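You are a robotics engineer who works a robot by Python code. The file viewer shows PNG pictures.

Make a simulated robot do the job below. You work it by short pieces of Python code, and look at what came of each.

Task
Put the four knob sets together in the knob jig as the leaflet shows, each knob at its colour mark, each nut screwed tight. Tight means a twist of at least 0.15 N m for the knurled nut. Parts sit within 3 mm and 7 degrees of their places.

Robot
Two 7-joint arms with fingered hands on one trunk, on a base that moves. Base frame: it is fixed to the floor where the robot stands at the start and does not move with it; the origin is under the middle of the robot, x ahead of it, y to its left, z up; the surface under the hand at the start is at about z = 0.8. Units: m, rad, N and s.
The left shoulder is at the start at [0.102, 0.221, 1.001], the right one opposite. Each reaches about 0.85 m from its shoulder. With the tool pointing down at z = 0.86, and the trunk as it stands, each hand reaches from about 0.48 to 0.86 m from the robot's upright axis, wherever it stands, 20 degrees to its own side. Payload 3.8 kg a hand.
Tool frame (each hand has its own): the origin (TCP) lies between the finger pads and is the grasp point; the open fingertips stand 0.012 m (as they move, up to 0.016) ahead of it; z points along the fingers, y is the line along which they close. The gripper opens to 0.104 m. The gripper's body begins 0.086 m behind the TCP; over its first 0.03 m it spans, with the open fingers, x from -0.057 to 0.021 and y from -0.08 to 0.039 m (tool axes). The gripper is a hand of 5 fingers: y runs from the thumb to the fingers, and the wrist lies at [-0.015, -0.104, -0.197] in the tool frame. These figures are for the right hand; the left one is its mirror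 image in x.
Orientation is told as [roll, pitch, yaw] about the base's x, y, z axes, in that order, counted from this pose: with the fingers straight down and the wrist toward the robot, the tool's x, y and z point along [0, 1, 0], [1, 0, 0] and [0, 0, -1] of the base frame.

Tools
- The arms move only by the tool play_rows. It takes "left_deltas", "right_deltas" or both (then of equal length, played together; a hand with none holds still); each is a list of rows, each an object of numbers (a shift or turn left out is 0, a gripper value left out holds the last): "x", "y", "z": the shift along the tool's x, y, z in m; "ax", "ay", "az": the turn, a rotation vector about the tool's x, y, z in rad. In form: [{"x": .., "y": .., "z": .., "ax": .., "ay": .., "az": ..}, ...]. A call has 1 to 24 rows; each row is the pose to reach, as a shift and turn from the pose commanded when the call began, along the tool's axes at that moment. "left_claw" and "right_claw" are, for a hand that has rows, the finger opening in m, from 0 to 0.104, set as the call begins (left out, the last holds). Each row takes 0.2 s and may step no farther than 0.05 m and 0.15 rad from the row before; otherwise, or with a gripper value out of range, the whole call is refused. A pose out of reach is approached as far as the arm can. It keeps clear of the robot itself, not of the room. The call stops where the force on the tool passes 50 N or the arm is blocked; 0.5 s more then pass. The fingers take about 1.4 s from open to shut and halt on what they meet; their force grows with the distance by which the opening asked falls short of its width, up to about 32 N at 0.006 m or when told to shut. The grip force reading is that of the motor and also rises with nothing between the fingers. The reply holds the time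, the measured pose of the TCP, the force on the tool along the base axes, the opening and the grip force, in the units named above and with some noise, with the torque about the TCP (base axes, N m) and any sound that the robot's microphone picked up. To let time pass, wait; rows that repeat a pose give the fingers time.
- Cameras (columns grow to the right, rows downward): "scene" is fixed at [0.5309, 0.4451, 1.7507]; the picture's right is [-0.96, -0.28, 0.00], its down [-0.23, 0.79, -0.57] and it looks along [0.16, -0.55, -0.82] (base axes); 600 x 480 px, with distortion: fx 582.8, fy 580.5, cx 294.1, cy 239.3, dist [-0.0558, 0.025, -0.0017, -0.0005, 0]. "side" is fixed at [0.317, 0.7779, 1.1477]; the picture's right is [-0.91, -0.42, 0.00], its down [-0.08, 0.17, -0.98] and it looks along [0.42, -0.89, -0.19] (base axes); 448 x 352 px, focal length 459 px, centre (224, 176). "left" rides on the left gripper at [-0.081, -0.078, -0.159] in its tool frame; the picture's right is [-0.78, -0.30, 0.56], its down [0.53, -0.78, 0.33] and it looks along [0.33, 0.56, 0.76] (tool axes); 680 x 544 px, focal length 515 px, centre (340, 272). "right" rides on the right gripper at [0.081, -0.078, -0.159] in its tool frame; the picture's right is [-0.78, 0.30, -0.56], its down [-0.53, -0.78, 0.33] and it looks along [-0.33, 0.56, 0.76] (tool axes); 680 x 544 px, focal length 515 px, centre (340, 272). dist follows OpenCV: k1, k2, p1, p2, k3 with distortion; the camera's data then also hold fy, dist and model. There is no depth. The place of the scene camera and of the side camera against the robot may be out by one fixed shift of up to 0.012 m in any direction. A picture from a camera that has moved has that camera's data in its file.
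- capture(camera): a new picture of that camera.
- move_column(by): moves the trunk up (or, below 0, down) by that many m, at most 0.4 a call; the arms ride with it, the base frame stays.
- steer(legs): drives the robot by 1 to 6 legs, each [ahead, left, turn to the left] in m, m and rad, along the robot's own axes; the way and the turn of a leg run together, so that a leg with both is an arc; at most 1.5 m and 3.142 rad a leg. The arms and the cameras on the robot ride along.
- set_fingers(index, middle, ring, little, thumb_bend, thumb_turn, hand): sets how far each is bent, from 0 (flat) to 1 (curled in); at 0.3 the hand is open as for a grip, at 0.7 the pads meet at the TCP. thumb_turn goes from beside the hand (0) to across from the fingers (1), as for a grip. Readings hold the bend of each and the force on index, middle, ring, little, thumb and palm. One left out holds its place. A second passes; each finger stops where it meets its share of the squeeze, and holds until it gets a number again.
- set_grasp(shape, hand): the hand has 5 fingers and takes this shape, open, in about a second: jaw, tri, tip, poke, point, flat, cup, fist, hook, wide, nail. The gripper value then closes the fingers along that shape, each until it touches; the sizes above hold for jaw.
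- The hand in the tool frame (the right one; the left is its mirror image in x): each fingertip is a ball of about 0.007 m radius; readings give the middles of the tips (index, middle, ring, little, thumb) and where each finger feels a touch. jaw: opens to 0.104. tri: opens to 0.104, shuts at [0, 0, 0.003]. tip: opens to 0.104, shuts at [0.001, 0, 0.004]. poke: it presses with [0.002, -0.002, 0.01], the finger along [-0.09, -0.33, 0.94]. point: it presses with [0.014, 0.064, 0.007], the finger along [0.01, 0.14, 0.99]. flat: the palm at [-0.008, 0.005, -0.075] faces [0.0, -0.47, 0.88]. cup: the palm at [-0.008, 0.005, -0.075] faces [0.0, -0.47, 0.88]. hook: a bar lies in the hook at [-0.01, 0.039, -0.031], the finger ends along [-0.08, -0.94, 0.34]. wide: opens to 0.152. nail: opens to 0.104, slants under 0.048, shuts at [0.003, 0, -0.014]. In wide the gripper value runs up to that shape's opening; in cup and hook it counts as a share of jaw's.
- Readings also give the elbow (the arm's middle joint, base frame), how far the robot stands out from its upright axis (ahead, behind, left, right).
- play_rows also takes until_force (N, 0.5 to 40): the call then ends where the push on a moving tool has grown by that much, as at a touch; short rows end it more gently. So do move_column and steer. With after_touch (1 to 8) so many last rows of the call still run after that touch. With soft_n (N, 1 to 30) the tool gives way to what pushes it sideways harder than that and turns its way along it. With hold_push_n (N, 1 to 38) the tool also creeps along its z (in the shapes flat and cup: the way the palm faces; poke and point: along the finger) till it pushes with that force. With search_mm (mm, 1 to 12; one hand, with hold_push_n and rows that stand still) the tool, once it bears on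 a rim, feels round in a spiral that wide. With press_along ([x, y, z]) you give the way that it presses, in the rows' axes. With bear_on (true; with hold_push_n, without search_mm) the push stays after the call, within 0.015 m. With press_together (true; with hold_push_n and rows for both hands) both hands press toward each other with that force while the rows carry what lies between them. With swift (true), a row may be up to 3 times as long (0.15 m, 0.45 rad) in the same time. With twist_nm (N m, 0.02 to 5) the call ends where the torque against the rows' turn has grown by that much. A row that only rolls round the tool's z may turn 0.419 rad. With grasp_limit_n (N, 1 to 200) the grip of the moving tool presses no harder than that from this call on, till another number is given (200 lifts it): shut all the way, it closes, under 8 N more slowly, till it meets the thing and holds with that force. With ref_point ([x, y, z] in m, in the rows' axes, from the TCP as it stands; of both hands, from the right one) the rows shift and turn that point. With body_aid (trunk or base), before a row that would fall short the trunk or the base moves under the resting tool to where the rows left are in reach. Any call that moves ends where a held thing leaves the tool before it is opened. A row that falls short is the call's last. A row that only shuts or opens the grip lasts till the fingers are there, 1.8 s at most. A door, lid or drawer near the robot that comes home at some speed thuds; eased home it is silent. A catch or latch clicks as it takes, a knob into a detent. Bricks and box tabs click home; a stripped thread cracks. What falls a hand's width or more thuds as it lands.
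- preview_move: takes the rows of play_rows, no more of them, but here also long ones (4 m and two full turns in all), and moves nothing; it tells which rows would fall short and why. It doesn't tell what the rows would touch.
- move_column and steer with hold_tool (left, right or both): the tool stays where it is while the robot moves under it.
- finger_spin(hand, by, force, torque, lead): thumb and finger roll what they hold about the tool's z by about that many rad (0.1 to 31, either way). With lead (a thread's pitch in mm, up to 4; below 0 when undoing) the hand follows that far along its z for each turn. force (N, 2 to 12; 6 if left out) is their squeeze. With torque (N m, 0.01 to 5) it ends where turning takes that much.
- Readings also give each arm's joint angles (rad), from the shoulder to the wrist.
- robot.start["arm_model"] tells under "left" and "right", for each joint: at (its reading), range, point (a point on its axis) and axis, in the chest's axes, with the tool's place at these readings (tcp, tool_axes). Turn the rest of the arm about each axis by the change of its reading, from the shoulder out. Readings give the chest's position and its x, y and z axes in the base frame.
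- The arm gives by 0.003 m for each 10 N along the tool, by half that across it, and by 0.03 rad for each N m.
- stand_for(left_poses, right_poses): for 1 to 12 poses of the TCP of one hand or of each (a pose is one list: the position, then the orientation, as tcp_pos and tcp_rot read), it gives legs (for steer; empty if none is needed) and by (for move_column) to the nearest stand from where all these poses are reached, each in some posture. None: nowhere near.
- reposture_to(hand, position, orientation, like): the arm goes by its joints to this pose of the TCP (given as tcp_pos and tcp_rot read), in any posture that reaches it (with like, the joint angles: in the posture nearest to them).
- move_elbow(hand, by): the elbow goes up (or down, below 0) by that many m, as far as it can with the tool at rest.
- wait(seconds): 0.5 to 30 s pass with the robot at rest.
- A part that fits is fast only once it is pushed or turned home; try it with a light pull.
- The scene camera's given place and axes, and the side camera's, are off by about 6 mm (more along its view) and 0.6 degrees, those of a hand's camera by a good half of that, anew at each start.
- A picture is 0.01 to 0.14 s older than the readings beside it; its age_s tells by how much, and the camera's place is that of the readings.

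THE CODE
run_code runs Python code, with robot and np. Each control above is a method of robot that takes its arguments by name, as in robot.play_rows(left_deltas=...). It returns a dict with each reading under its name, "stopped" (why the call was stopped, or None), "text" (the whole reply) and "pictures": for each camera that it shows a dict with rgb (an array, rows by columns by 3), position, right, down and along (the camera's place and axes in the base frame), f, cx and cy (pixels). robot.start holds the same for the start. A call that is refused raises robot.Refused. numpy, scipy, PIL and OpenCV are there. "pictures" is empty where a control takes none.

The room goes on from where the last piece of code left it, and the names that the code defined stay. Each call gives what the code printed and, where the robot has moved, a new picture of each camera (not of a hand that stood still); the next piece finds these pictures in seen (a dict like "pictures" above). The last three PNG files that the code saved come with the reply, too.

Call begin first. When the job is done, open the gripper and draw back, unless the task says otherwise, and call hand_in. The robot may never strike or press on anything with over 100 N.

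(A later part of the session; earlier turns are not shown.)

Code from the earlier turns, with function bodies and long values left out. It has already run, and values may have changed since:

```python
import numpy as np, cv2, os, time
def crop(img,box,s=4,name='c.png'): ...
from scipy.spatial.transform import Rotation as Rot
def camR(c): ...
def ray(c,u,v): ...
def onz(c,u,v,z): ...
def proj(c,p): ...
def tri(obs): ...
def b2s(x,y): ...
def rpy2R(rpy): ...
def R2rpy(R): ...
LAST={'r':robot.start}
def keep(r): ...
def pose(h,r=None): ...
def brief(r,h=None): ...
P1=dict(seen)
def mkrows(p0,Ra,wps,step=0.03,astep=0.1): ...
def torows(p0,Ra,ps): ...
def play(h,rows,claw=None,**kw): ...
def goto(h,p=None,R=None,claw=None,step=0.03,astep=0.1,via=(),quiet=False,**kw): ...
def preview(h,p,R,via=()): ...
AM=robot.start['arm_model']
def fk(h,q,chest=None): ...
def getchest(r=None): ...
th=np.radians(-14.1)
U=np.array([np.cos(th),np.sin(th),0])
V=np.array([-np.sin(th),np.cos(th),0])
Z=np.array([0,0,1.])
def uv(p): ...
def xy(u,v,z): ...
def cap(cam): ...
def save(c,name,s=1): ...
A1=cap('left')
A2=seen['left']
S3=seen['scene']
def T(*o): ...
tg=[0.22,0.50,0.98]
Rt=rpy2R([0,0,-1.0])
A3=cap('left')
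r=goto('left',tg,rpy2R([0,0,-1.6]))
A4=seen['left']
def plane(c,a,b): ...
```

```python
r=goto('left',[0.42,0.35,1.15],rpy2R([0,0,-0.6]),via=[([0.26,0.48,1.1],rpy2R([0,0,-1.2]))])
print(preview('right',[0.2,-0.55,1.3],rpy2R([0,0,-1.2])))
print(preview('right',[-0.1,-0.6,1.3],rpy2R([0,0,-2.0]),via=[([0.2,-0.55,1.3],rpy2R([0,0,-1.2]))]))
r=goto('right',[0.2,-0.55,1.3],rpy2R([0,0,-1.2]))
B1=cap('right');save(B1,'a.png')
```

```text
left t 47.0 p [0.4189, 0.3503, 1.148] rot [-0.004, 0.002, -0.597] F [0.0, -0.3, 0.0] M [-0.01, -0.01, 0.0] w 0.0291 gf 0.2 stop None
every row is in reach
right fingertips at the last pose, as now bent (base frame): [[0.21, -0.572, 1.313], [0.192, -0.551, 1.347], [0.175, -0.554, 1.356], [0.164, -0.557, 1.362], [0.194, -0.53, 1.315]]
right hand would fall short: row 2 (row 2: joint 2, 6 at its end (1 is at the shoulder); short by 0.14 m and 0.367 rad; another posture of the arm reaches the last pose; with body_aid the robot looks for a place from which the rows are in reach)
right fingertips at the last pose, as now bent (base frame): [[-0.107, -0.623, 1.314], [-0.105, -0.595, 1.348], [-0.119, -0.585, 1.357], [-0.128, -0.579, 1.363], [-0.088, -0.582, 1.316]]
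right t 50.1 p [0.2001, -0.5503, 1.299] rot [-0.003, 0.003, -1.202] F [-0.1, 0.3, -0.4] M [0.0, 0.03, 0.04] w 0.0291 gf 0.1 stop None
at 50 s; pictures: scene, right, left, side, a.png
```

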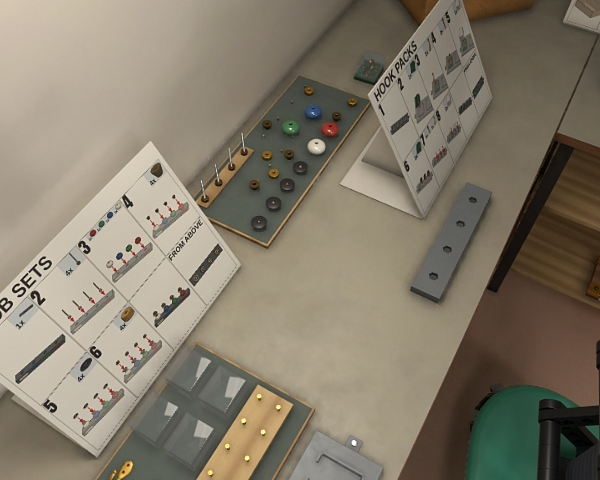

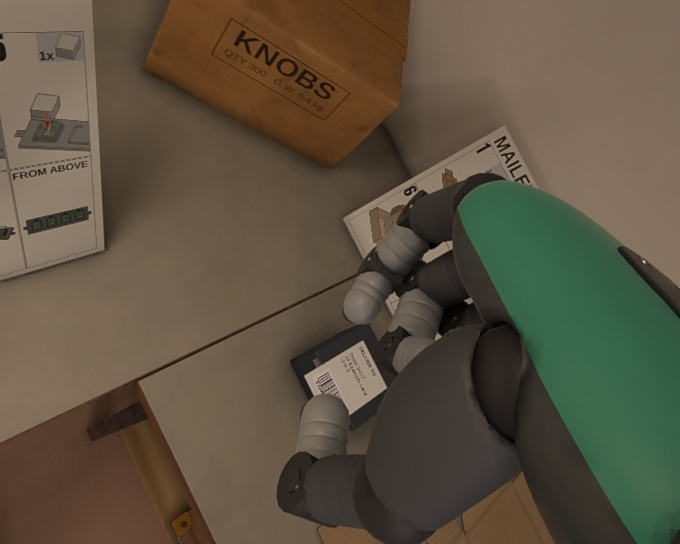

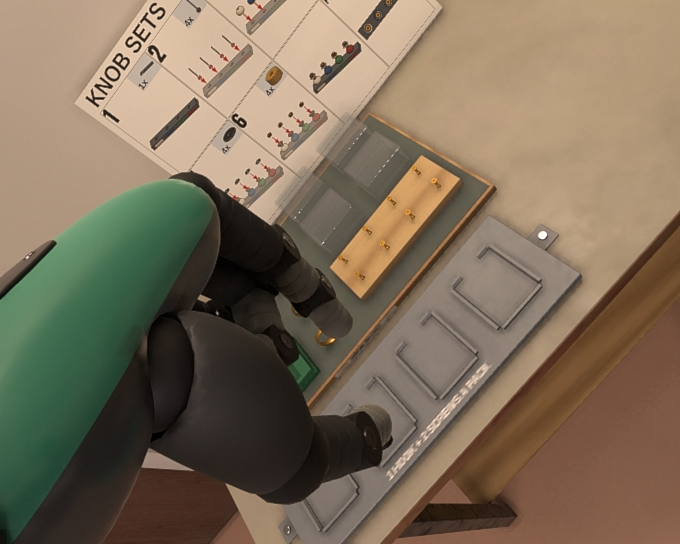

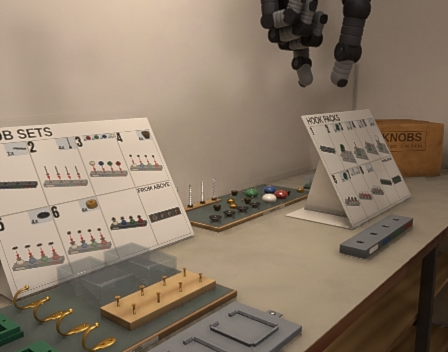

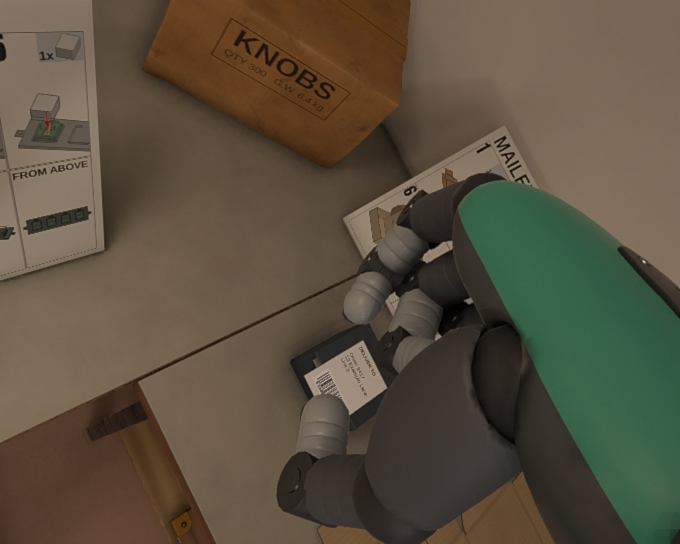

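```python
print('brown thing',[uv(onz(A2,u,v,0)) for u,v in [(470,20),(645,26)]])
print('wall',[uv(onz(c,u,v,0.803))[:2] for c,u,v in [(S3,300,62),(S3,345,12),(S3,200,178),(P1['right'],150,10),(P1['right'],370,255),(P1['left'],580,106),(P1['left'],640,82)]])
print('hook far',uv(onz(B1,104,250,0.805)))
from scipy.optimize import least_squares, minimize
WALL=0.985
def d_prism(P,poly,v0,v1):
    # P (n,3) in uv coords; convex poly in (u,z), ccw
    q=P[:,[0,2]];dmin=np.full(len(P),1e9);ins=np.ones(len(P),bool)
    for i in range(len(poly)):
        a=np.array(poly[i]);b=np.array(poly[(i+1)%len(poly)]);e=b-a
        t=np.clip(((q-a)@e)/(e@e),0,1);dmin=np.minimum(dmin,np.linalg.norm(q-a-t[:,None]*e,axis=1))
        ins&=(e[0]*(q[:,1]-a[1])-e[1]*(q[:,0]-a[0]))>0
    d2=np.where(ins,-dmin,dmin);dv=np.maximum(v0-P[:,1],P[:,1]-v1)
    return np.where((d2>0)&(dv>0),np.hypot(d2,dv),np.maximum(d2,dv))
HOOK=dict(poly=[(0.538,0.8),(0.70,0.8),(0.692,1.073)],v0=-0.58,v1=-0.175)
KNOB=dict(poly=[(0.79,0.8),(0.97,0.8),(0.945,1.076)],v0=0.098,v1=0.51)
MUV=np.array([U,V,Z])
def spheres(h,p,R,pts,axs):
    m=1 if h=='right' else -1
    L=[((0,0.012,-0.005),0.016,'tip'),((0,-0.015,-0.005),0.016,'tip'),((0,0.025,-0.035),0.017,'idx'),((0,0.03,-0.06),0.018,'idx'),((-0.04,0.02,-0.065),0.022,'lit'),((0,-0.04,-0.045),0.02,'thb'),
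       ((-0.015,0.0,-0.095),0.042,'palm'),((-0.015,-0.035,-0.115),0.046,'palm'),((-0.015,-0.07,-0.15),0.05,'body'),((0.081,-0.078,-0.165),0.028,'cam'),((0.04,-0.085,-0.17),0.02,'cam')]
    C=[p+R@np.array([m*a[0],a[1],a[2]]) for a,_,_ in L];rr=[b for _,b,_ in L];nm=[c for _,_,c in L]
    w=pts[5];e=pts[3];s=pts[1]
    for k in (-0.025,0.025): C.append(w+axs[5]*k);rr.append(0.05);nm.append('wrist')
    for t in np.linspace(0,1,7)[:-1]: C.append(pts[4]+(w-pts[4])*t);rr.append(0.048);nm.append('fore')
    C.append((e+pts[4])/2);rr.append(0.05);nm.append('fore')
    for t in np.linspace(0,1,5): C.append(e+(s-e)*t);rr.append(0.06);nm.append('upper')
    return np.array(C),np.array(rr),nm
def clear_all(h,q,chest=None):
    p,R,pts,axs=fk(h,q,chest);C,rr,nm=spheres(h,p,R,pts,axs);Q=C@MUV.T
    tab=Q[:,2]-0.83-rr; tab[:11]=1
    D=np.array([d_prism(Q,**HOOK)-rr,d_prism(Q,**KNOB)-rr,WALL-Q[:,0]-rr,tab])
    return D,nm,p,R,pts
def clr(h,q=None,chest=None):
    if q is None:q=LAST['r'][h+'_joint angles']
    D,nm,*_=clear_all(h,q,chest)
    return {k:(round(float(d.min()),3),nm[d.argmin()]) for k,d in zip(['hook','knob','wall','table'],D)}
def mkchest(su,sv,hd,col):
    x=0.0613+(-0.0117-0.0613)*col/0.2;z=1.0135+(1.2267-1.0135)*col/0.2;pt=np.radians(18.94+(3.89-18.94)*col/0.2)
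    Rz=Rot.from_euler('z',th+hd).as_matrix()
    return xy(su,sv,0)+Rz@np.array([x,0,z]),Rz@Rot.from_euler('y',pt).as_matrix()
RNG={h:np.array(AM[h]['range']) for h in AM if h in('left','right')}
def ikplan(h,p,yaw,chest,q0=None,want=0.05,jm=0.25,free=0.0,tries=3,Rt=None):
    best=None;rs=np.random.RandomState(0)
    seeds=[q0] if q0 is not None else [np.array([1.6,0.6,-0.9,1.0,0.9,-1.4,0.3]),np.array([1.6,1.4,-1.6,1.0,1.5,-1.4,-0.8]),np.array([0.6,1.4,0.2,1.2,1.5,-1.4,0.0])][:tries]
    for s in seeds:
        def f(x):
            D,nm,pp,R,pts=clear_all(h,x[:7],chest)
            Rg=rpy2R([0,0,th+x[7]]) if Rt is None else Rt
            mar=np.minimum(x[:7]-RNG[h][:,0],RNG[h][:,1]-x[:7])
            return np.r_[100*(pp-p),20*Rot.from_matrix(Rg.T@R).as_rotvec(),10*np.maximum(0,want-D[:2].min(1)),10*np.maximum(0,0.02-D[2].min()),10*np.maximum(0,want-D[3].min()),np.maximum(0,jm-mar),(x[7]-yaw)*(20 if free==0 else free),0.01*(x[:7]-s)]
        o=least_squares(f,np.r_[np.clip(s,RNG[h][:,0]+1e-3,RNG[h][:,1]-1e-3),yaw],bounds=(np.r_[RNG[h][:,0],-4],np.r_[RNG[h][:,1],4]),max_nfev=40)
        if best is None or o.cost<best.cost:best=o
    q=best.x[:7];D,nm,pp,R,pts=clear_all(h,q,chest)
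    return dict(q=q,yaw=best.x[7],err=np.linalg.norm(pp-p),cost=best.cost,clr=clr(h,q,chest),jm=np.minimum(q-RNG[h][:,0],RNG[h][:,1]-q).min(),elbow=uv(pts[3]))
TG=dict(p1=(0.467,-0.06,0.89,-1.6),p4=(0.467,-0.265,0.89,-1.4),b1=(0.945,-0.004,0.87,-0.4),b4=(0.945,-0.155,0.87,-0.5),w1=(0.82,-0.008,0.83,-0.5),w4=(0.821,-0.179,0.83,-0.8),white=(0.82,-0.25,0.83,-1),red=(0.821,-0.313,0.83,-1.1),blue=(0.882,-0.344,0.83,-1),nutF=(0.926,-0.403,0.82,-1),nutR=(0.819,-0.42,0.82,-1.2))
t0=time.time()
for st in [(0.09,0.12,-1.05,0.1),(0.09,-0.1,-1.05,0.15)]:
    print(st);ch=mkchest(*st)
    for n,(u,v,z,yw) in TG.items():
        o=ikplan('left',xy(u,v,z),yw,ch,free=0.1,tries=2);print(' ',n,'err %.3f yaw %.2f jm %.2f'%(o['err'],o['yaw'],o['jm']),o['clr'],np.round(o['q'],2))
print(time.time()-t0)
```

```text
brown thing [array([-0.7646, -0.5682,  0.    ]), array([-0.7687,  0.0024,  0.    ])]
wall [array([ 1.0039, -0.4954]), array([ 1.0046, -0.7465]), array([ 0.9954, -0.0496]), array([1.018 , 0.0651]), array([ 1.0017, -0.4643]), array([1.0141, 0.0835]), array([1.0085, 0.0084])]
hook far [ 0.5415 -0.5984  0.805 ]
(0.09, 0.12, -1.05, 0.1)
  p1 err 0.000 yaw -2.53 jm 0.22 {'hook': (0.128, 'lit'), 'knob': (0.282, 'fore'), 'wall': (0.349, 'fore'), 'table': (0.194, 'wrist')} [ 1.02  1.67 -0.93  2.29  2.09 -1.05 -1.02]
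  p4 err 0.000 yaw -1.42 jm 0.44 {'hook': (0.079, 'lit'), 'knob': (0.235, 'upper'), 'wall': (0.324, 'upper'), 'table': (0.176, 'upper')} [ 1.46  1.01 -1.31  2.07  1.01 -1.15  0.73]
  b1 err 0.000 yaw 0.85 jm 0.37 {'hook': (0.132, 'wrist'), 'knob': (0.039, 'lit'), 'wall': (0.003, 'idx'), 'table': (0.156, 'upper')} [ 1.32  0.85 -0.58  0.66  0.24 -1.63  1.45]
  b4 err 0.000 yaw -0.15 jm 0.55 {'hook': (0.09, 'wrist'), 'knob': (0.163, 'fore'), 'wall': (-0.007, 'idx'), 'table': (0.167, 'upper')} [ 1.42  0.77 -0.77  0.59  0.59 -1.13  0.67]
  w1 err 0.000 yaw -0.58 jm 0.79 {'hook': (0.115, 'cam'), 'knob': (0.051, 'palm'), 'wall': (0.104, 'lit'), 'table': (0.137, 'wrist')} [ 1.44  1.69 -1.51  1.72  1.14 -0.76  0.73]
  w4 err 0.000 yaw -1.48 jm 0.93 {'hook': (0.049, 'cam'), 'knob': (0.117, 'wrist'), 'wall': (0.091, 'wrist'), 'table': (0.137, 'wrist')} [ 1.47  1.1  -1.36  0.97  1.91 -0.92 -0.74]
  white err 0.000 yaw -1.62 jm 0.22 {'hook': (0.021, 'cam'), 'knob': (0.182, 'wrist'), 'wall': (0.083, 'wrist'), 'table': (0.134, 'wrist')} [ 1.57  0.63 -1.26  0.26  1.93 -1.12 -1.12]
  red err 0.000 yaw -1.17 jm 0.22 {'hook': (-0.006, 'cam'), 'knob': (0.242, 'fore'), 'wall': (0.097, 'lit'), 'table': (0.14, 'wrist')} [ 1.52  0.46 -0.73  0.25  1.13 -0.93 -0.52]
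  blue err 0.027 yaw -0.61 jm 0.17 {'hook': (-0.03, 'fore'), 'knob': (0.269, 'fore'), 'wall': (0.067, 'lit'), 'table': (0.133, 'wrist')} [ 1.58  0.41 -1.31  0.2   1.14 -0.7   0.33]
  nutF err 0.078 yaw -0.62 jm 0.16 {'hook': (-0.035, 'fore'), 'knob': (0.272, 'fore'), 'wall': (0.066, 'lit'), 'table': (0.11, 'wrist')} [ 1.56  0.39 -1.43  0.19  1.16 -0.52  0.44]
  nutR err 0.036 yaw -0.72 jm 0.15 {'hook': (-0.054, 'fore'), 'knob': (0.318, 'fore'), 'wall': (0.132, 'lit'), 'table': (0.122, 'wrist')} [ 1.56  0.27 -1.16  0.19  0.95 -0.68  0.36]
(0.09, -0.1, -1.05, 0.15)
  p1 err 0.000 yaw -2.82 jm 0.10 {'hook': (0.12, 'body'), 'knob': (0.285, 'wrist'), 'wall': (0.348, 'wrist'), 'table': (0.193, 'wrist')} [ 1.37  2.28 -1.68  2.41  2.12 -1.28 -1.86]
  p4 err 0.000 yaw -2.36 jm 0.22 {'hook': (0.054, 'wrist'), 'knob': (0.317, 'fore'), 'wall': (0.36, 'fore'), 'table': (0.195, 'wrist')} [ 1.08  1.68 -1.25  2.29  1.94 -0.84 -0.93]
  b1 err 0.000 yaw 0.85 jm 0.69 {'hook': (0.131, 'wrist'), 'knob': (0.039, 'lit'), 'wall': (0.002, 'idx'), 'table': (0.172, 'wrist')} [ 0.65  1.45 -0.69  1.02  0.91 -1.32  1.57]
  b4 err 0.000 yaw 0.56 jm 0.68 {'hook': (0.044, 'fore'), 'knob': (0.186, 'lit'), 'wall': (-0.003, 'idx'), 'table': (0.172, 'wrist')} [ 1.12  1.21 -1.02  0.95  0.76 -1.32  1.44]
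  w1 err 0.000 yaw -0.58 jm 0.54 {'hook': (0.115, 'cam'), 'knob': (0.051, 'palm'), 'wall': (0.104, 'lit'), 'table': (0.147, 'wrist')} [ 1.24  2.02 -1.75  1.64  1.77 -0.32 -0.01]
  w4 err 0.000 yaw -1.48 jm 0.47 {'hook': (0.049, 'cam'), 'knob': (0.116, 'wrist'), 'wall': (0.1, 'lit'), 'table': (0.133, 'wrist')} [ 1.44  1.56 -1.75  1.22  2.39 -0.8  -1.2 ]
  white err 0.000 yaw -1.89 jm 0.53 {'hook': (0.049, 'cam'), 'knob': (0.187, 'wrist'), 'wall': (0.061, 'wrist'), 'table': (0.132, 'wrist')} [ 1.27  1.23 -1.43  0.81  2.33 -1.16 -1.52]
  red err 0.000 yaw -1.71 jm 0.64 {'hook': (0.029, 'cam'), 'knob': (0.227, 'fore'), 'wall': (0.075, 'wrist'), 'table': (0.133, 'wrist')} [ 1.3   1.14 -1.41  0.82  2.22 -1.01 -1.25]
  blue err 0.000 yaw -1.10 jm 0.70 {'hook': (0.008, 'fore'), 'knob': (0.253, 'fore'), 'wall': (0.037, 'lit'), 'table': (0.139, 'wrist')} [ 1.38  1.04 -1.53  0.73  1.98 -0.71 -0.56]
  nutF err 0.009 yaw -0.36 jm 0.15 {'hook': (-0.036, 'fore'), 'knob': (0.361, 'fore'), 'wall': (0.014, 'lit'), 'table': (0.129, 'wrist')} [ 1.46  0.58 -1.94  0.18  1.76 -0.64  0.43]
  nutR err 0.001 yaw -1.06 jm 0.92 {'hook': (-0.039, 'fore'), 'knob': (0.285, 'fore'), 'wall': (0.1, 'lit'), 'table': (0.136, 'wrist')} [ 1.18  0.97 -1.16  0.96  1.41 -0.73 -0.09]
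17.888092279434204
at 50 s; pictures: none, as the robot has not moved
```

```python
WALL=1.002;HOOK['v0']=-0.605
r=goto('right',[0.38,-0.30,1.25],rpy2R([0,0,0.3]))
r=goto('left',[0.42,0.33,1.2],rpy2R([0,0,-0.4]))
def base(): return np.array(LAST['r']['robot x, y, heading'])
def stand():
    b=base();q=uv(np.array([b[0],b[1],0]));return np.array([q[0],q[1],b[2]-th])
def drive(su,sv,hd,order='turn',**kw):
    """to table-frame stand; order 'turn' = turn first, 'shift' = shift first"""
    b=base();t=xy(su,sv,0)[:2]-b[:2];dh=(hd+th-b[2]+np.pi)%(2*np.pi)-np.pi
    a=b[2]+(dh if order=='turn' else 0)
    leg=[float(np.cos(a)*t[0]+np.sin(a)*t[1]),float(-np.sin(a)*t[0]+np.cos(a)*t[1]),0.]
    legs=[leg] if np.hypot(*t)>0.003 else []
    if abs(dh)>0.01: legs=([[0,0,float(dh)]]+legs) if order=='turn' else legs+[[0,0,float(dh)]]
    if not legs: return LAST['r']
    r=keep(robot.steer(legs=legs,**kw));print('stand',stand(),r['stopped'],r['stands out'],r.get('sound'));return r
r=drive(0.04,0.12,-1.05)
print(r['text'])
```

```text
right t 53.8 p [0.3798, -0.3019, 1.249] rot [-0.004, 0.002, 0.302] F [-0.6, -0.9, 0.5] M [-0.01, -0.02, 0.03] w 0.0291 gf 0.1 stop None
left t 55.0 p [0.4176, 0.3295, 1.2001] rot [0.004, 0.0, -0.396] F [-0.3, -0.8, 0.0] M [-0.04, -0.01, -0.01] w 0.0291 gf 0.0 stop None
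stand [ 0.0367  0.1162 -1.0319] None [0.468, 0.348, 0.576, 0.577] None
time_s: 60.2
left_tcp_pos: [0.4996, -0.1966, 1.2002]
left_tcp_rot: [0.005, 0.001, -1.673]
left_force: [-0.3, 0.4, 0.5]
left_moment: [0.04, -0.01, 0.01]
left_width: 0.0291
left_finger_force: 0.0
left_shape: tip
left_bend: [0.58, 0.93, 0.95, 0.96, 0.59, 1.0]
left_finger forces: [0.0, 0.0, 0.0, 0.0, 0.0, 0.0]
left_fingertips: [[-0.0015, 0.0215, 0.0041], [0.0085, -0.0038, -0.0463], [0.0244, -0.0072, -0.055], [0.0359, -0.0085, -0.0614], [-0.0008, -0.0228, 0.003]]
left_joint angles: [2.059, 1.534, -1.477, 2.026, 1.731, -1.386, 0.141]
left_elbow: [0.5717, 0.1949, 1.2458]
right_tcp_pos: [-0.1153, -0.3441, 1.2484]
right_tcp_rot: [-0.003, -0.001, -0.976]
right_force: [0.2, -0.1, -0.8]
right_moment: [0.01, 0.01, 0.01]
right_width: 0.0291
right_finger_force: 0.1
right_shape: nail
right_bend: [0.7, 0.93, 0.95, 0.96, 0.5, 1.0]
right_finger forces: [0.1, 0.0, 0.0, 0.1, 0.0, 0.0]
right_fingertips: [[0.002, 0.0222, -0.0127], [-0.0073, -0.0046, -0.0463], [-0.0257, -0.0066, -0.0558], [-0.0364, -0.0085, -0.0616], [0.002, -0.0227, -0.0153]]
right_joint angles: [1.108, 1.312, -0.232, 2.108, 1.611, -1.756, 0.396]
right_elbow: [-0.3856, -0.1458, 1.2098]
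trunk travel left (down, up): [-0.302, 0.155]
robot x, y, heading: [0.0639, 0.1038, -1.278]
stands out: [0.468, 0.348, 0.576, 0.577]
chest position: [0.0596, 0.1191, 1.2298]
chest axes: [[0.2898, -0.9549, -0.0649], [0.9569, 0.2904, 0.0004], [0.0184, -0.0622, 0.9979]]
at 60 s; pictures: scene, right, left, side
```

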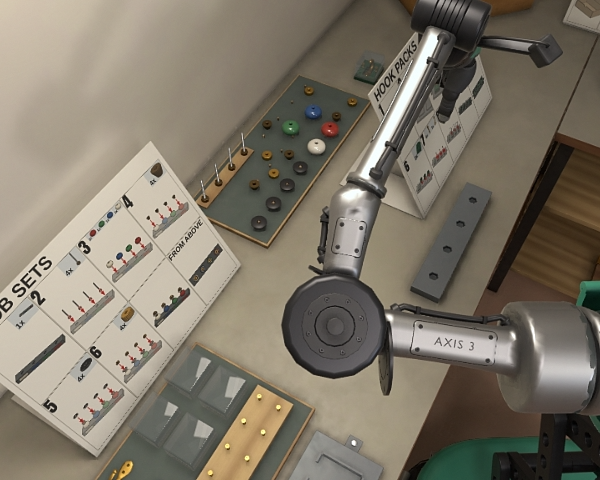

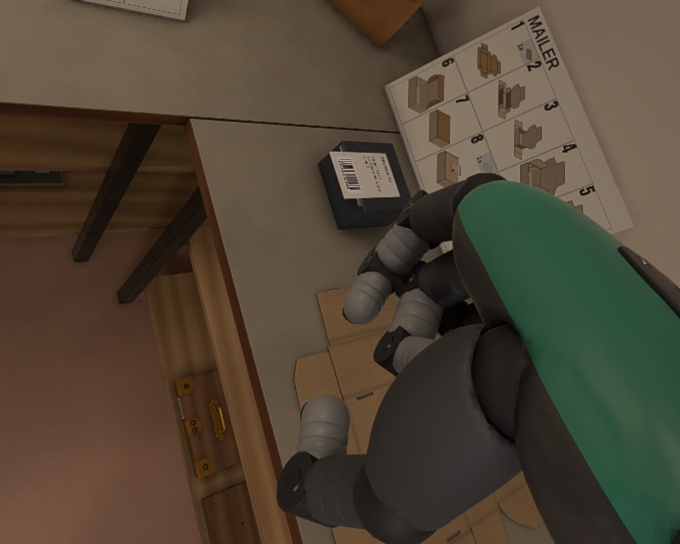

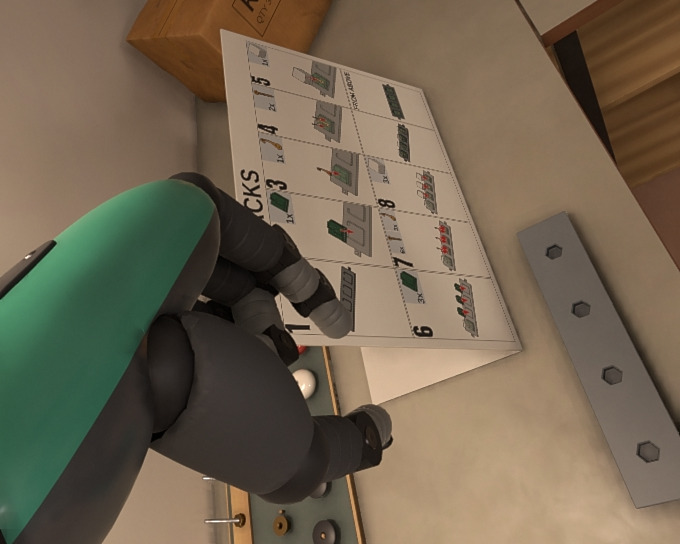

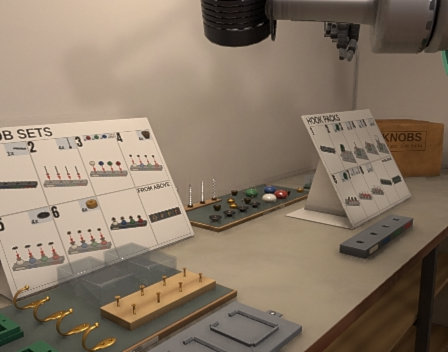

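```python
r=drive(0.075,0.12,-1.04)
def Ry_(yaw): return rpy2R([0,0,th+yaw])
def tpose(h):
    p,R=pose(h);e=R2rpy(R);return uv(p),e[2]-th
def jac(h,q,chest):
    p,R,pts,axs=fk(h,q,chest)
    return p,R,np.vstack([np.cross(axs,p-pts).T,axs.T])
def simpath(h,wps,q=None,chest=None):
    q=np.array(LAST['r'][h+'_joint angles']) if q is None else q.copy()
    chest=chest or getchest()
    p0,Ra,_=jac(h,q,chest);worst={};emax=0
    for p,R in mkrows(p0,Ra,wps,0.02,0.1):
        for it in range(4):
            pp,RR,J=jac(h,q,chest);e=np.r_[p-pp,0.3*Rot.from_matrix(R@RR.T).as_rotvec()];J[3:]*=0.3
            q=np.clip(q+J.T@np.linalg.solve(J@J.T+1e-4*np.eye(6),e),RNG[h][:,0],RNG[h][:,1])
        emax=max(emax,np.linalg.norm(e))
        for k,v in clr(h,q,chest).items():
            if k not in worst or v[0]<worst[k][0]:worst[k]=v
    return q,worst,emax
def go(h,u,v,z,yaw=None,R=None,via=(),lim=0.015,seg=0.08,force=False,**kw):
    """table-frame move with clearance checks"""
    Rc=pose(h)[1]
    R=R if R is not None else (Rc if yaw is None else Ry_(yaw))
    wps=[(xy(*w[:3]),Ry_(w[3]) if np.isscalar(w[3]) else w[3]) for w in via]+[(xy(u,v,z),R)]
    q,worst,emax=simpath(h,wps)
    if not force and min(worst['hook'][0],worst['knob'][0],worst['wall'][0]+0.012,worst['table'][0])<lim:
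        raise RuntimeError(f'clearance {worst} {emax}')
    pv=preview(h,*wps[-1],via=wps[:-1])
    if not pv.startswith('every row'):
        raise RuntimeError(pv)
    p0,Ra=pose(h);ps=mkrows(p0,Ra,wps,0.025,0.1)
    n=24 if min(worst['hook'][0],worst['knob'][0])>0.08 else max(2,int(seg/0.025))
    while ps:
        p0,Ra=pose(h);r=play(h,torows(p0,Ra,ps[:n]),**kw);ps=ps[n:];kw.pop('claw',None)
        c=clr(h)
        if r['stopped']: brief(r,h);raise RuntimeError('stopped '+str(r['stopped']))
        if 'sound' in r['text']: print([l for l in r['text'].split('\n') if 'sound' in l])
        if ps and not force and min(c['hook'][0],c['knob'][0],c['table'][0])<lim: raise RuntimeError(f'real clearance {c}')
    tp,yw=tpose(h);print(h,'at',np.round(tp,4),round(yw,3),c,'q',r[h+'_joint angles'])
    return r
SV=[]
go('left',0.70,-0.02,1.05,-0.7,via=[(0.6,0.0,1.15,-1.1)]);SV.append(cap('left'));save(SV[-1],'a.png',1.6)
go('left',0.80,-0.05,1.02,-1.3);SV.append(cap('left'));save(SV[-1],'b.png',1.6)
go('left',0.85,-0.10,1.0,-1.75);SV.append(cap('left'));save(SV[-1],'c.png',1.6)
```

```text
stand [ 0.0743  0.1215 -1.0309] None [0.467, 0.35, 0.576, 0.576] None
left at [ 0.7008 -0.0209  1.0507] -0.698 {'hook': (0.124, 'idx'), 'knob': (0.202, 'lit'), 'wall': (0.241, 'lit'), 'table': (0.334, 'upper')} q [1.785, 1.698, -1.648, 2.009, 1.173, -1.134, 0.721]
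left at [ 0.7977 -0.0507  1.0196] -1.305 {'hook': (0.131, 'idx'), 'knob': (0.142, 'palm'), 'wall': (0.139, 'lit'), 'table': (0.329, 'wrist')} q [1.684, 1.414, -1.66, 1.288, 1.885, -0.949, -0.499]
Traceback (most recent call last):
  File "code14", line 45, in <module>
    go('left',0.85,-0.10,1.0,-1.75);SV.append(cap('left'));save(SV[-1],'c.png',1.6)
    ~~^^^^^^^^^^^^^^^^^^^^^^^^^^^^^
  File "code14", line 31, in go
    raise RuntimeError(pv)
RuntimeError: left hand would fall short: row 1 (row 1: the arm is stretched; short by 0.012 m and 0.07 rad; the last pose is in reach with the trunk moved by -0.1 m; with body_aid the robot looks for a place from which the rows are in reach)
left fingertips at the last pose, as now bent (base frame): [[0.791, -0.323, 0.996], [0.81, -0.303, 1.047], [0.826, -0.307, 1.055], [0.836, -0.311, 1.062], [0.81, -0.282, 0.997]]
at 67 s; pictures: scene, right, left, side, a.png, b.png
```

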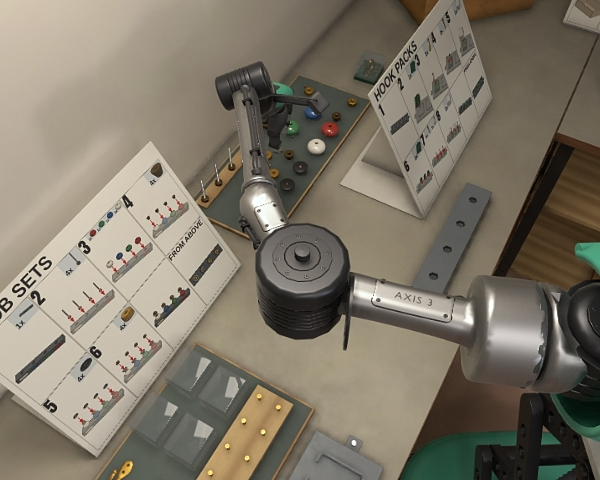

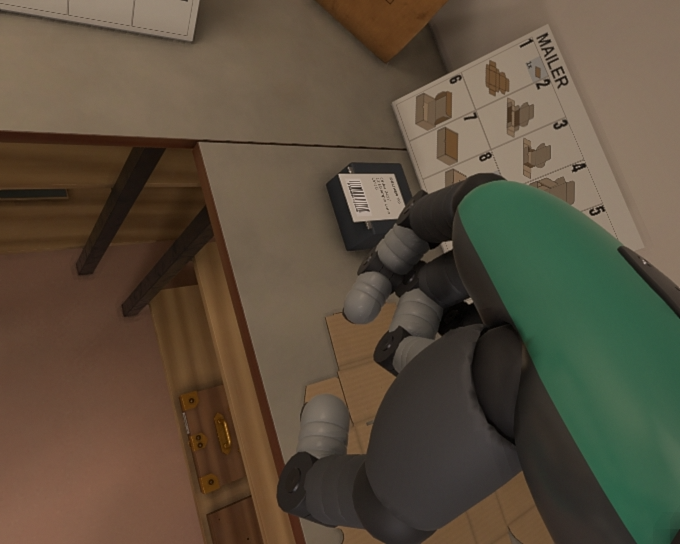

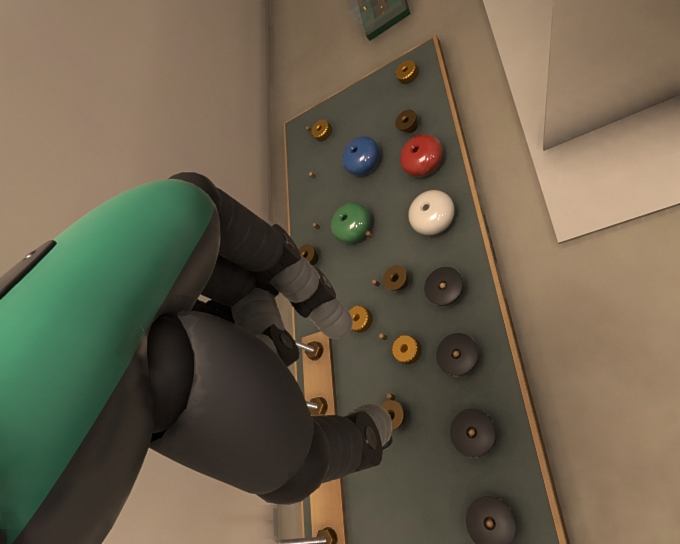

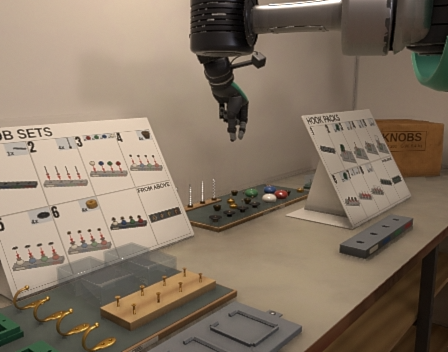

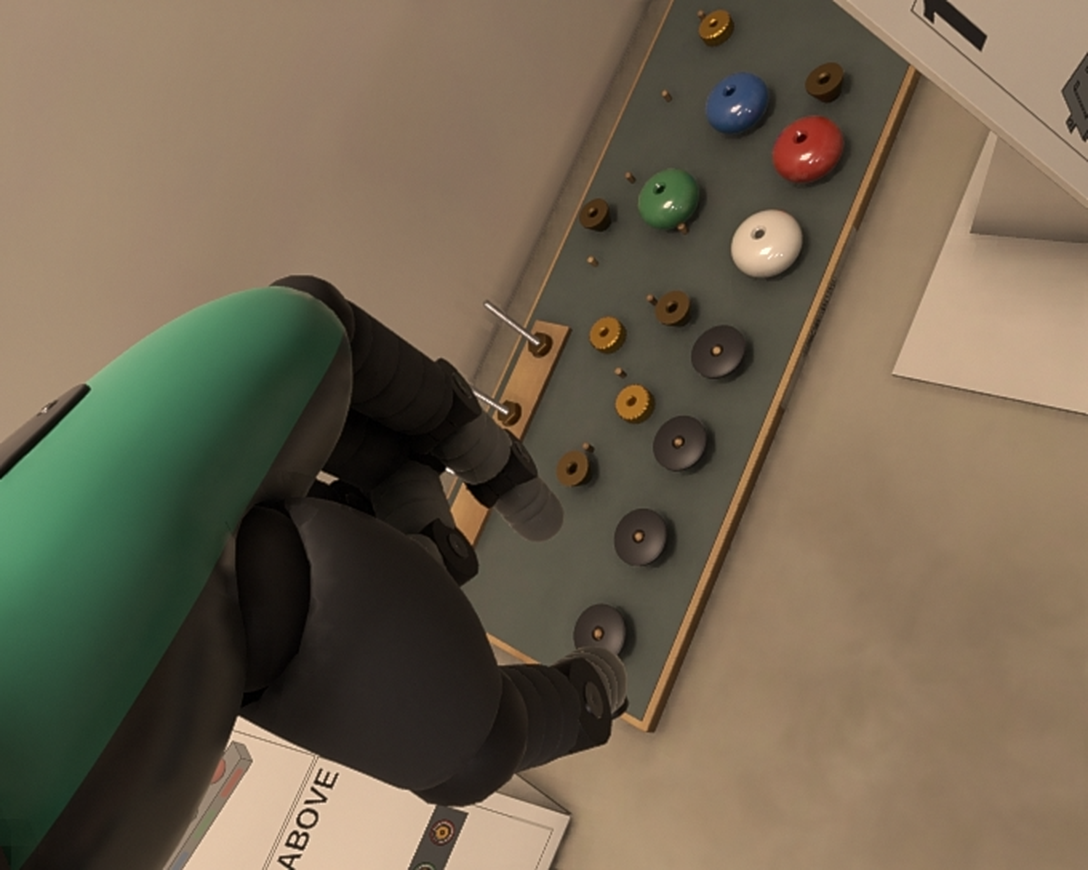

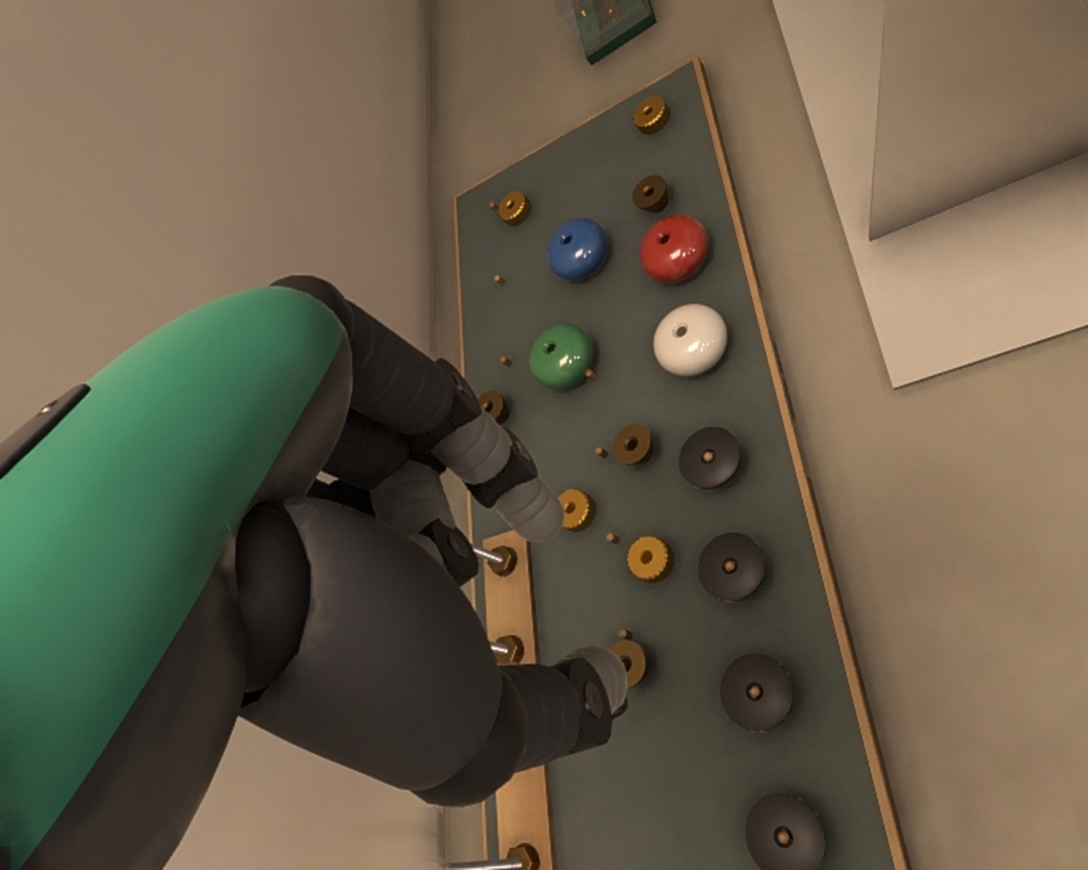

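```python
_cap0=lambda cam: robot.capture(camera=cam)
def cap(cam,settle=True):
    if settle: keep(robot.wait(seconds=0.5))
    r=robot.capture(camera=cam);c=dict(r['pictures'][cam]);c['cam']=cam
    if cam in('left','right'):
        rr=r if cam+'_tcp_pos' in r else LAST['r']
        c['tp'],c['tR']=pose(cam,rr);c['tips']=np.array(rr[cam+'_fingertips'])
    return c
SV[0]['cam']=SV[1]['cam']='left'
go('left',0.82,-0.03,0.95,-1.5);SV.append(cap('left'));save(SV[-1],'a.png',1.6)
go('left',0.85,-0.04,0.93,-0.8);SV.append(cap('left'));save(SV[-1],'b.png',1.6)
go('left',0.80,-0.03,0.90,-0.35);SV.append(cap('left'));save(SV[-1],'c.png',1.6)
```

```text
left at [ 0.8202 -0.03    0.9506] -1.499 {'hook': (0.154, 'idx'), 'knob': (0.071, 'wrist'), 'wall': (0.113, 'wrist'), 'table': (0.255, 'wrist')} q [1.527, 1.307, -1.696, 1.004, 2.218, -0.949, -1.011]
left at [ 0.8504 -0.0404  0.9297] -0.799 {'hook': (0.116, 'cam'), 'knob': (0.083, 'palm'), 'wall': (0.087, 'lit'), 'table': (0.244, 'wrist')} q [1.632, 1.318, -1.899, 1.185, 1.614, -0.62, 0.131]
left at [ 0.798  -0.0294  0.8993] -0.35 {'hook': (0.069, 'cam'), 'knob': (0.084, 'lit'), 'wall': (0.149, 'lit'), 'table': (0.203, 'wrist')} q [1.621, 1.389, -1.943, 1.531, 0.949, -0.824, 1.175]
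at 75 s; pictures: scene, left, side, a.png, b.png, c.png
```

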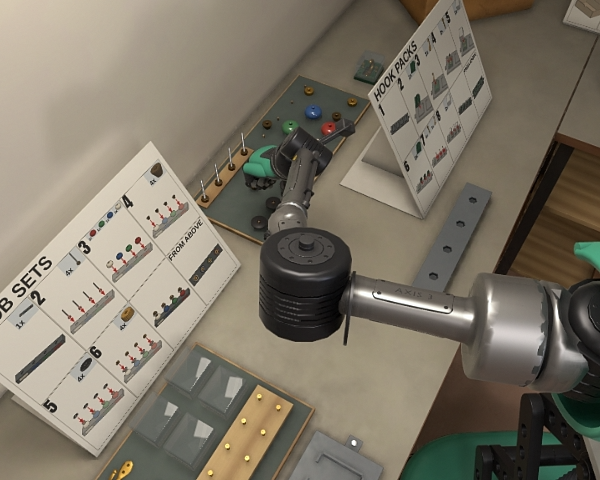

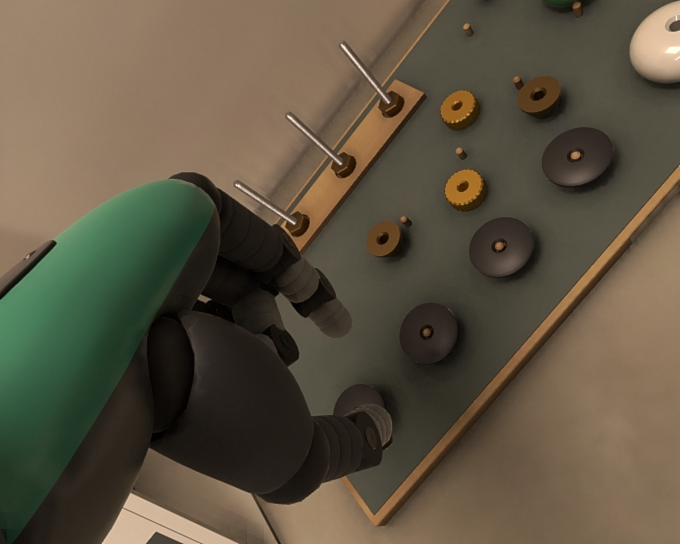

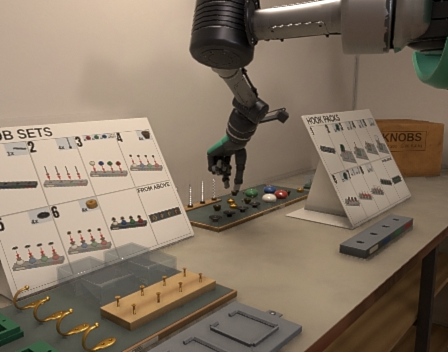

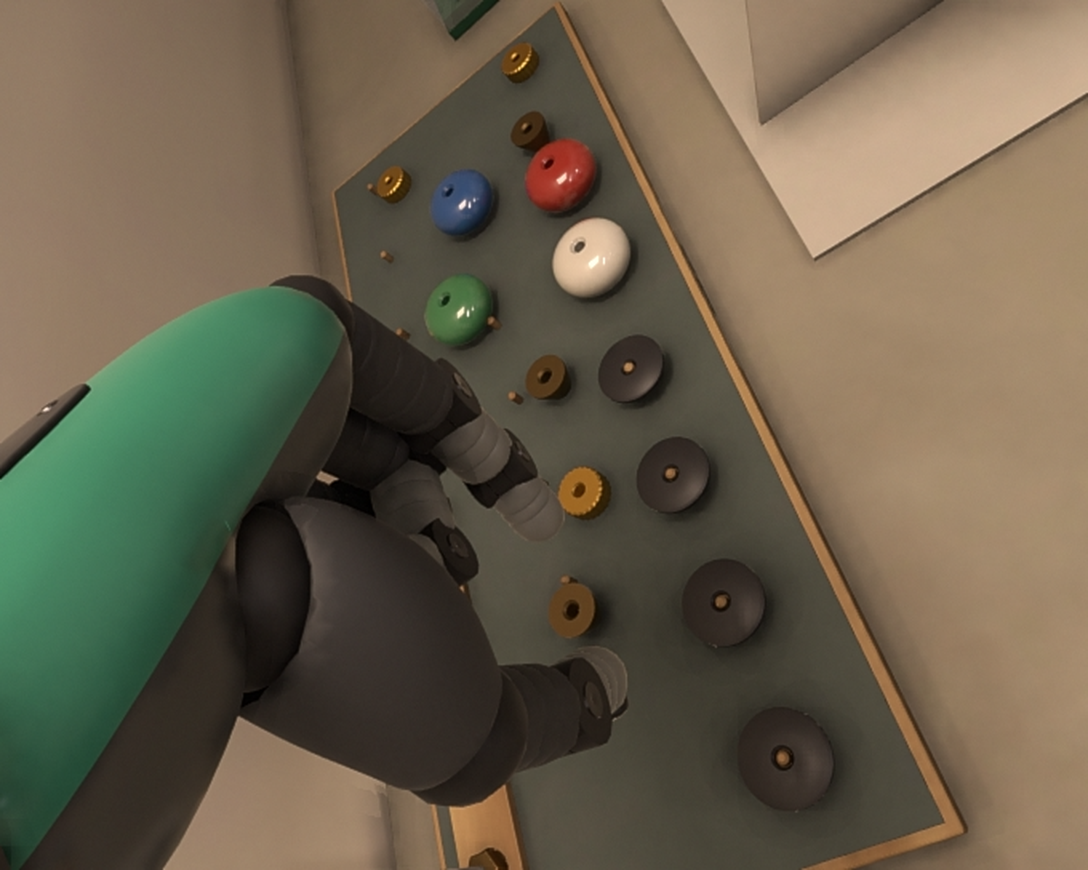

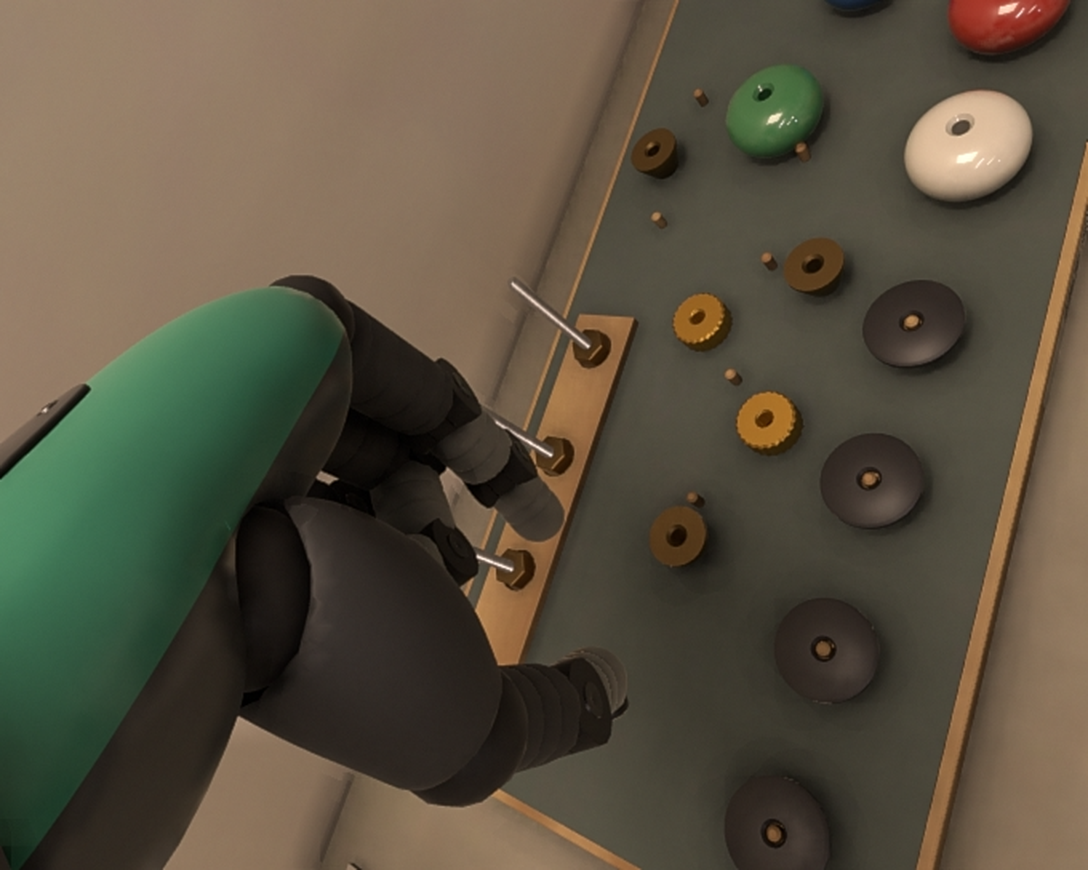

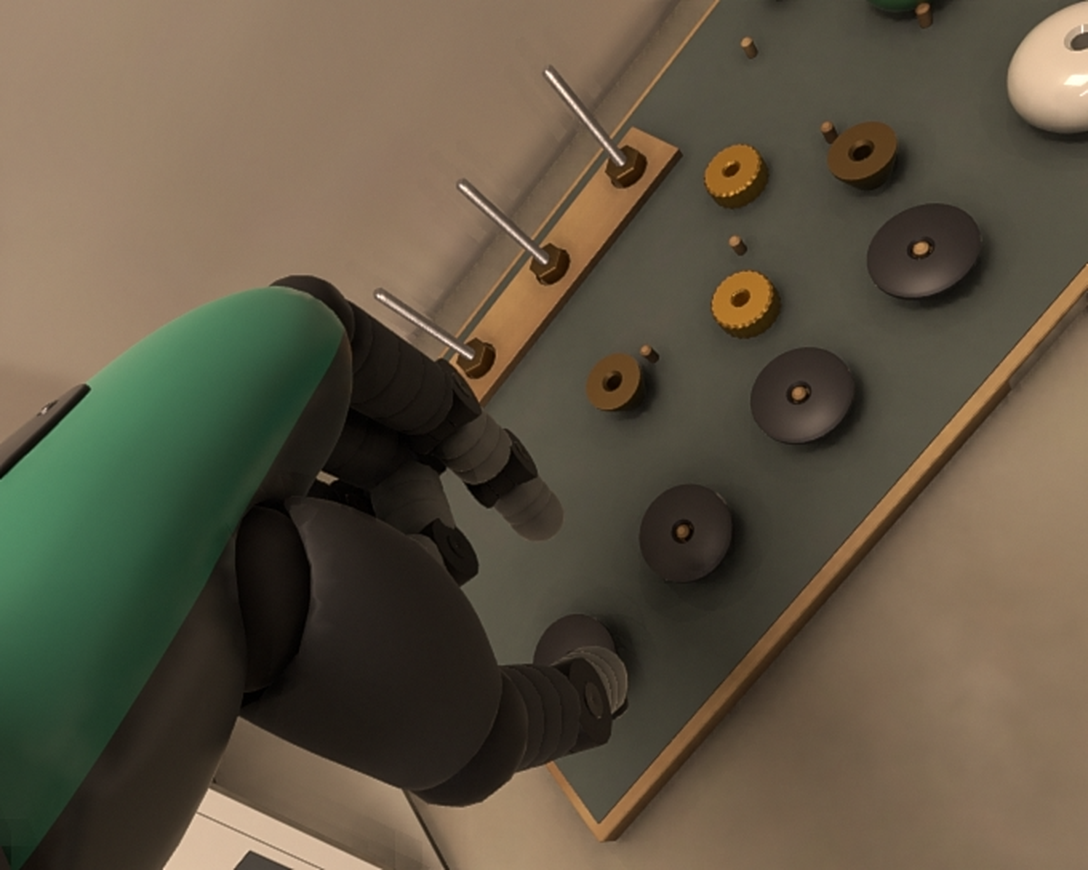

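```python
CAMT={'left':np.array([-0.081,-0.078,-0.159]),'right':np.array([0.081,-0.078,-0.159])}
c=SV[-1];CAMR={'left':c['tR'].T@camR(c).T};CAMT['left']=c['tR'].T@(c['position']-c['tp'])
print(CAMT['left'],CAMR['left'].T)
c=cap('right');CAMR['right']=c['tR'].T@camR(c).T;CAMT['right']=c['tR'].T@(c['position']-c['tp'])
def lookpose(h,target,R,dist,px=(480,220)):
    d=R@CAMR[h]@np.array([(px[0]-340)/515,(px[1]-272)/515,1]);d/=np.linalg.norm(d)
    return uv(target-d*dist-R@CAMT[h])
def Rt_(yaw,pitch=0,roll=0): return rpy2R([roll,pitch,th+yaw])
R=Rt_(-0.1,-0.3);p=lookpose('left',xy(0.95,-0.08,0.84),R,0.33);print(p)
go('left',*p,R=R);SV.append(cap('left'));save(SV[-1],'a.png',1.6)
R=Rt_(-0.1,-0.35);p=lookpose('left',xy(0.865,0.19,0.93),R,0.29,(480,250));print(p)
go('left',*p,R=R,via=[(0.7,0.05,1.0,Rt_(-0.1,-0.3))]);L1=cap('left');save(L1,'b.png',2)
p=lookpose('left',xy(0.84,0.40,0.89),R,0.28,(480,250));print(p)
go('left',*p,R=R);L2=cap('left');save(L2,'c.png',2)
```

```text
[-0.0801 -0.0768 -0.1587] [[-0.7772 -0.2953  0.5559]
 [ 0.5333 -0.7779  0.3324]
 [ 0.3343  0.5547  0.762 ]]
[ 0.8269 -0.0092  0.9255]
left at [ 0.827  -0.0079  0.9265] -0.096 {'hook': (0.071, 'cam'), 'knob': (0.066, 'lit'), 'wall': (0.144, 'idx'), 'table': (0.184, 'wrist')} q [1.58, 1.428, -1.932, 1.663, 0.459, -1.028, 1.709]
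[0.7777 0.2511 0.9946]
left at [0.7776 0.2506 0.996 ] -0.098 {'hook': (0.339, 'cam'), 'knob': (0.088, 'tip'), 'wall': (0.197, 'idx'), 'table': (0.245, 'wrist')} q [1.553, 2.36, -1.81, 2.131, 0.452, -0.702, 1.318]
[0.7603 0.4613 0.9482]
left at [0.7627 0.4602 0.9486] -0.102 {'hook': (0.527, 'upper'), 'knob': (0.078, 'tip'), 'wall': (0.211, 'idx'), 'table': (0.2, 'wrist')} q [1.4, 2.559, -1.986, 1.742, 0.508, -0.037, 1.204]
at 88 s; pictures: scene, left, side, a.png, b.png, c.png
```

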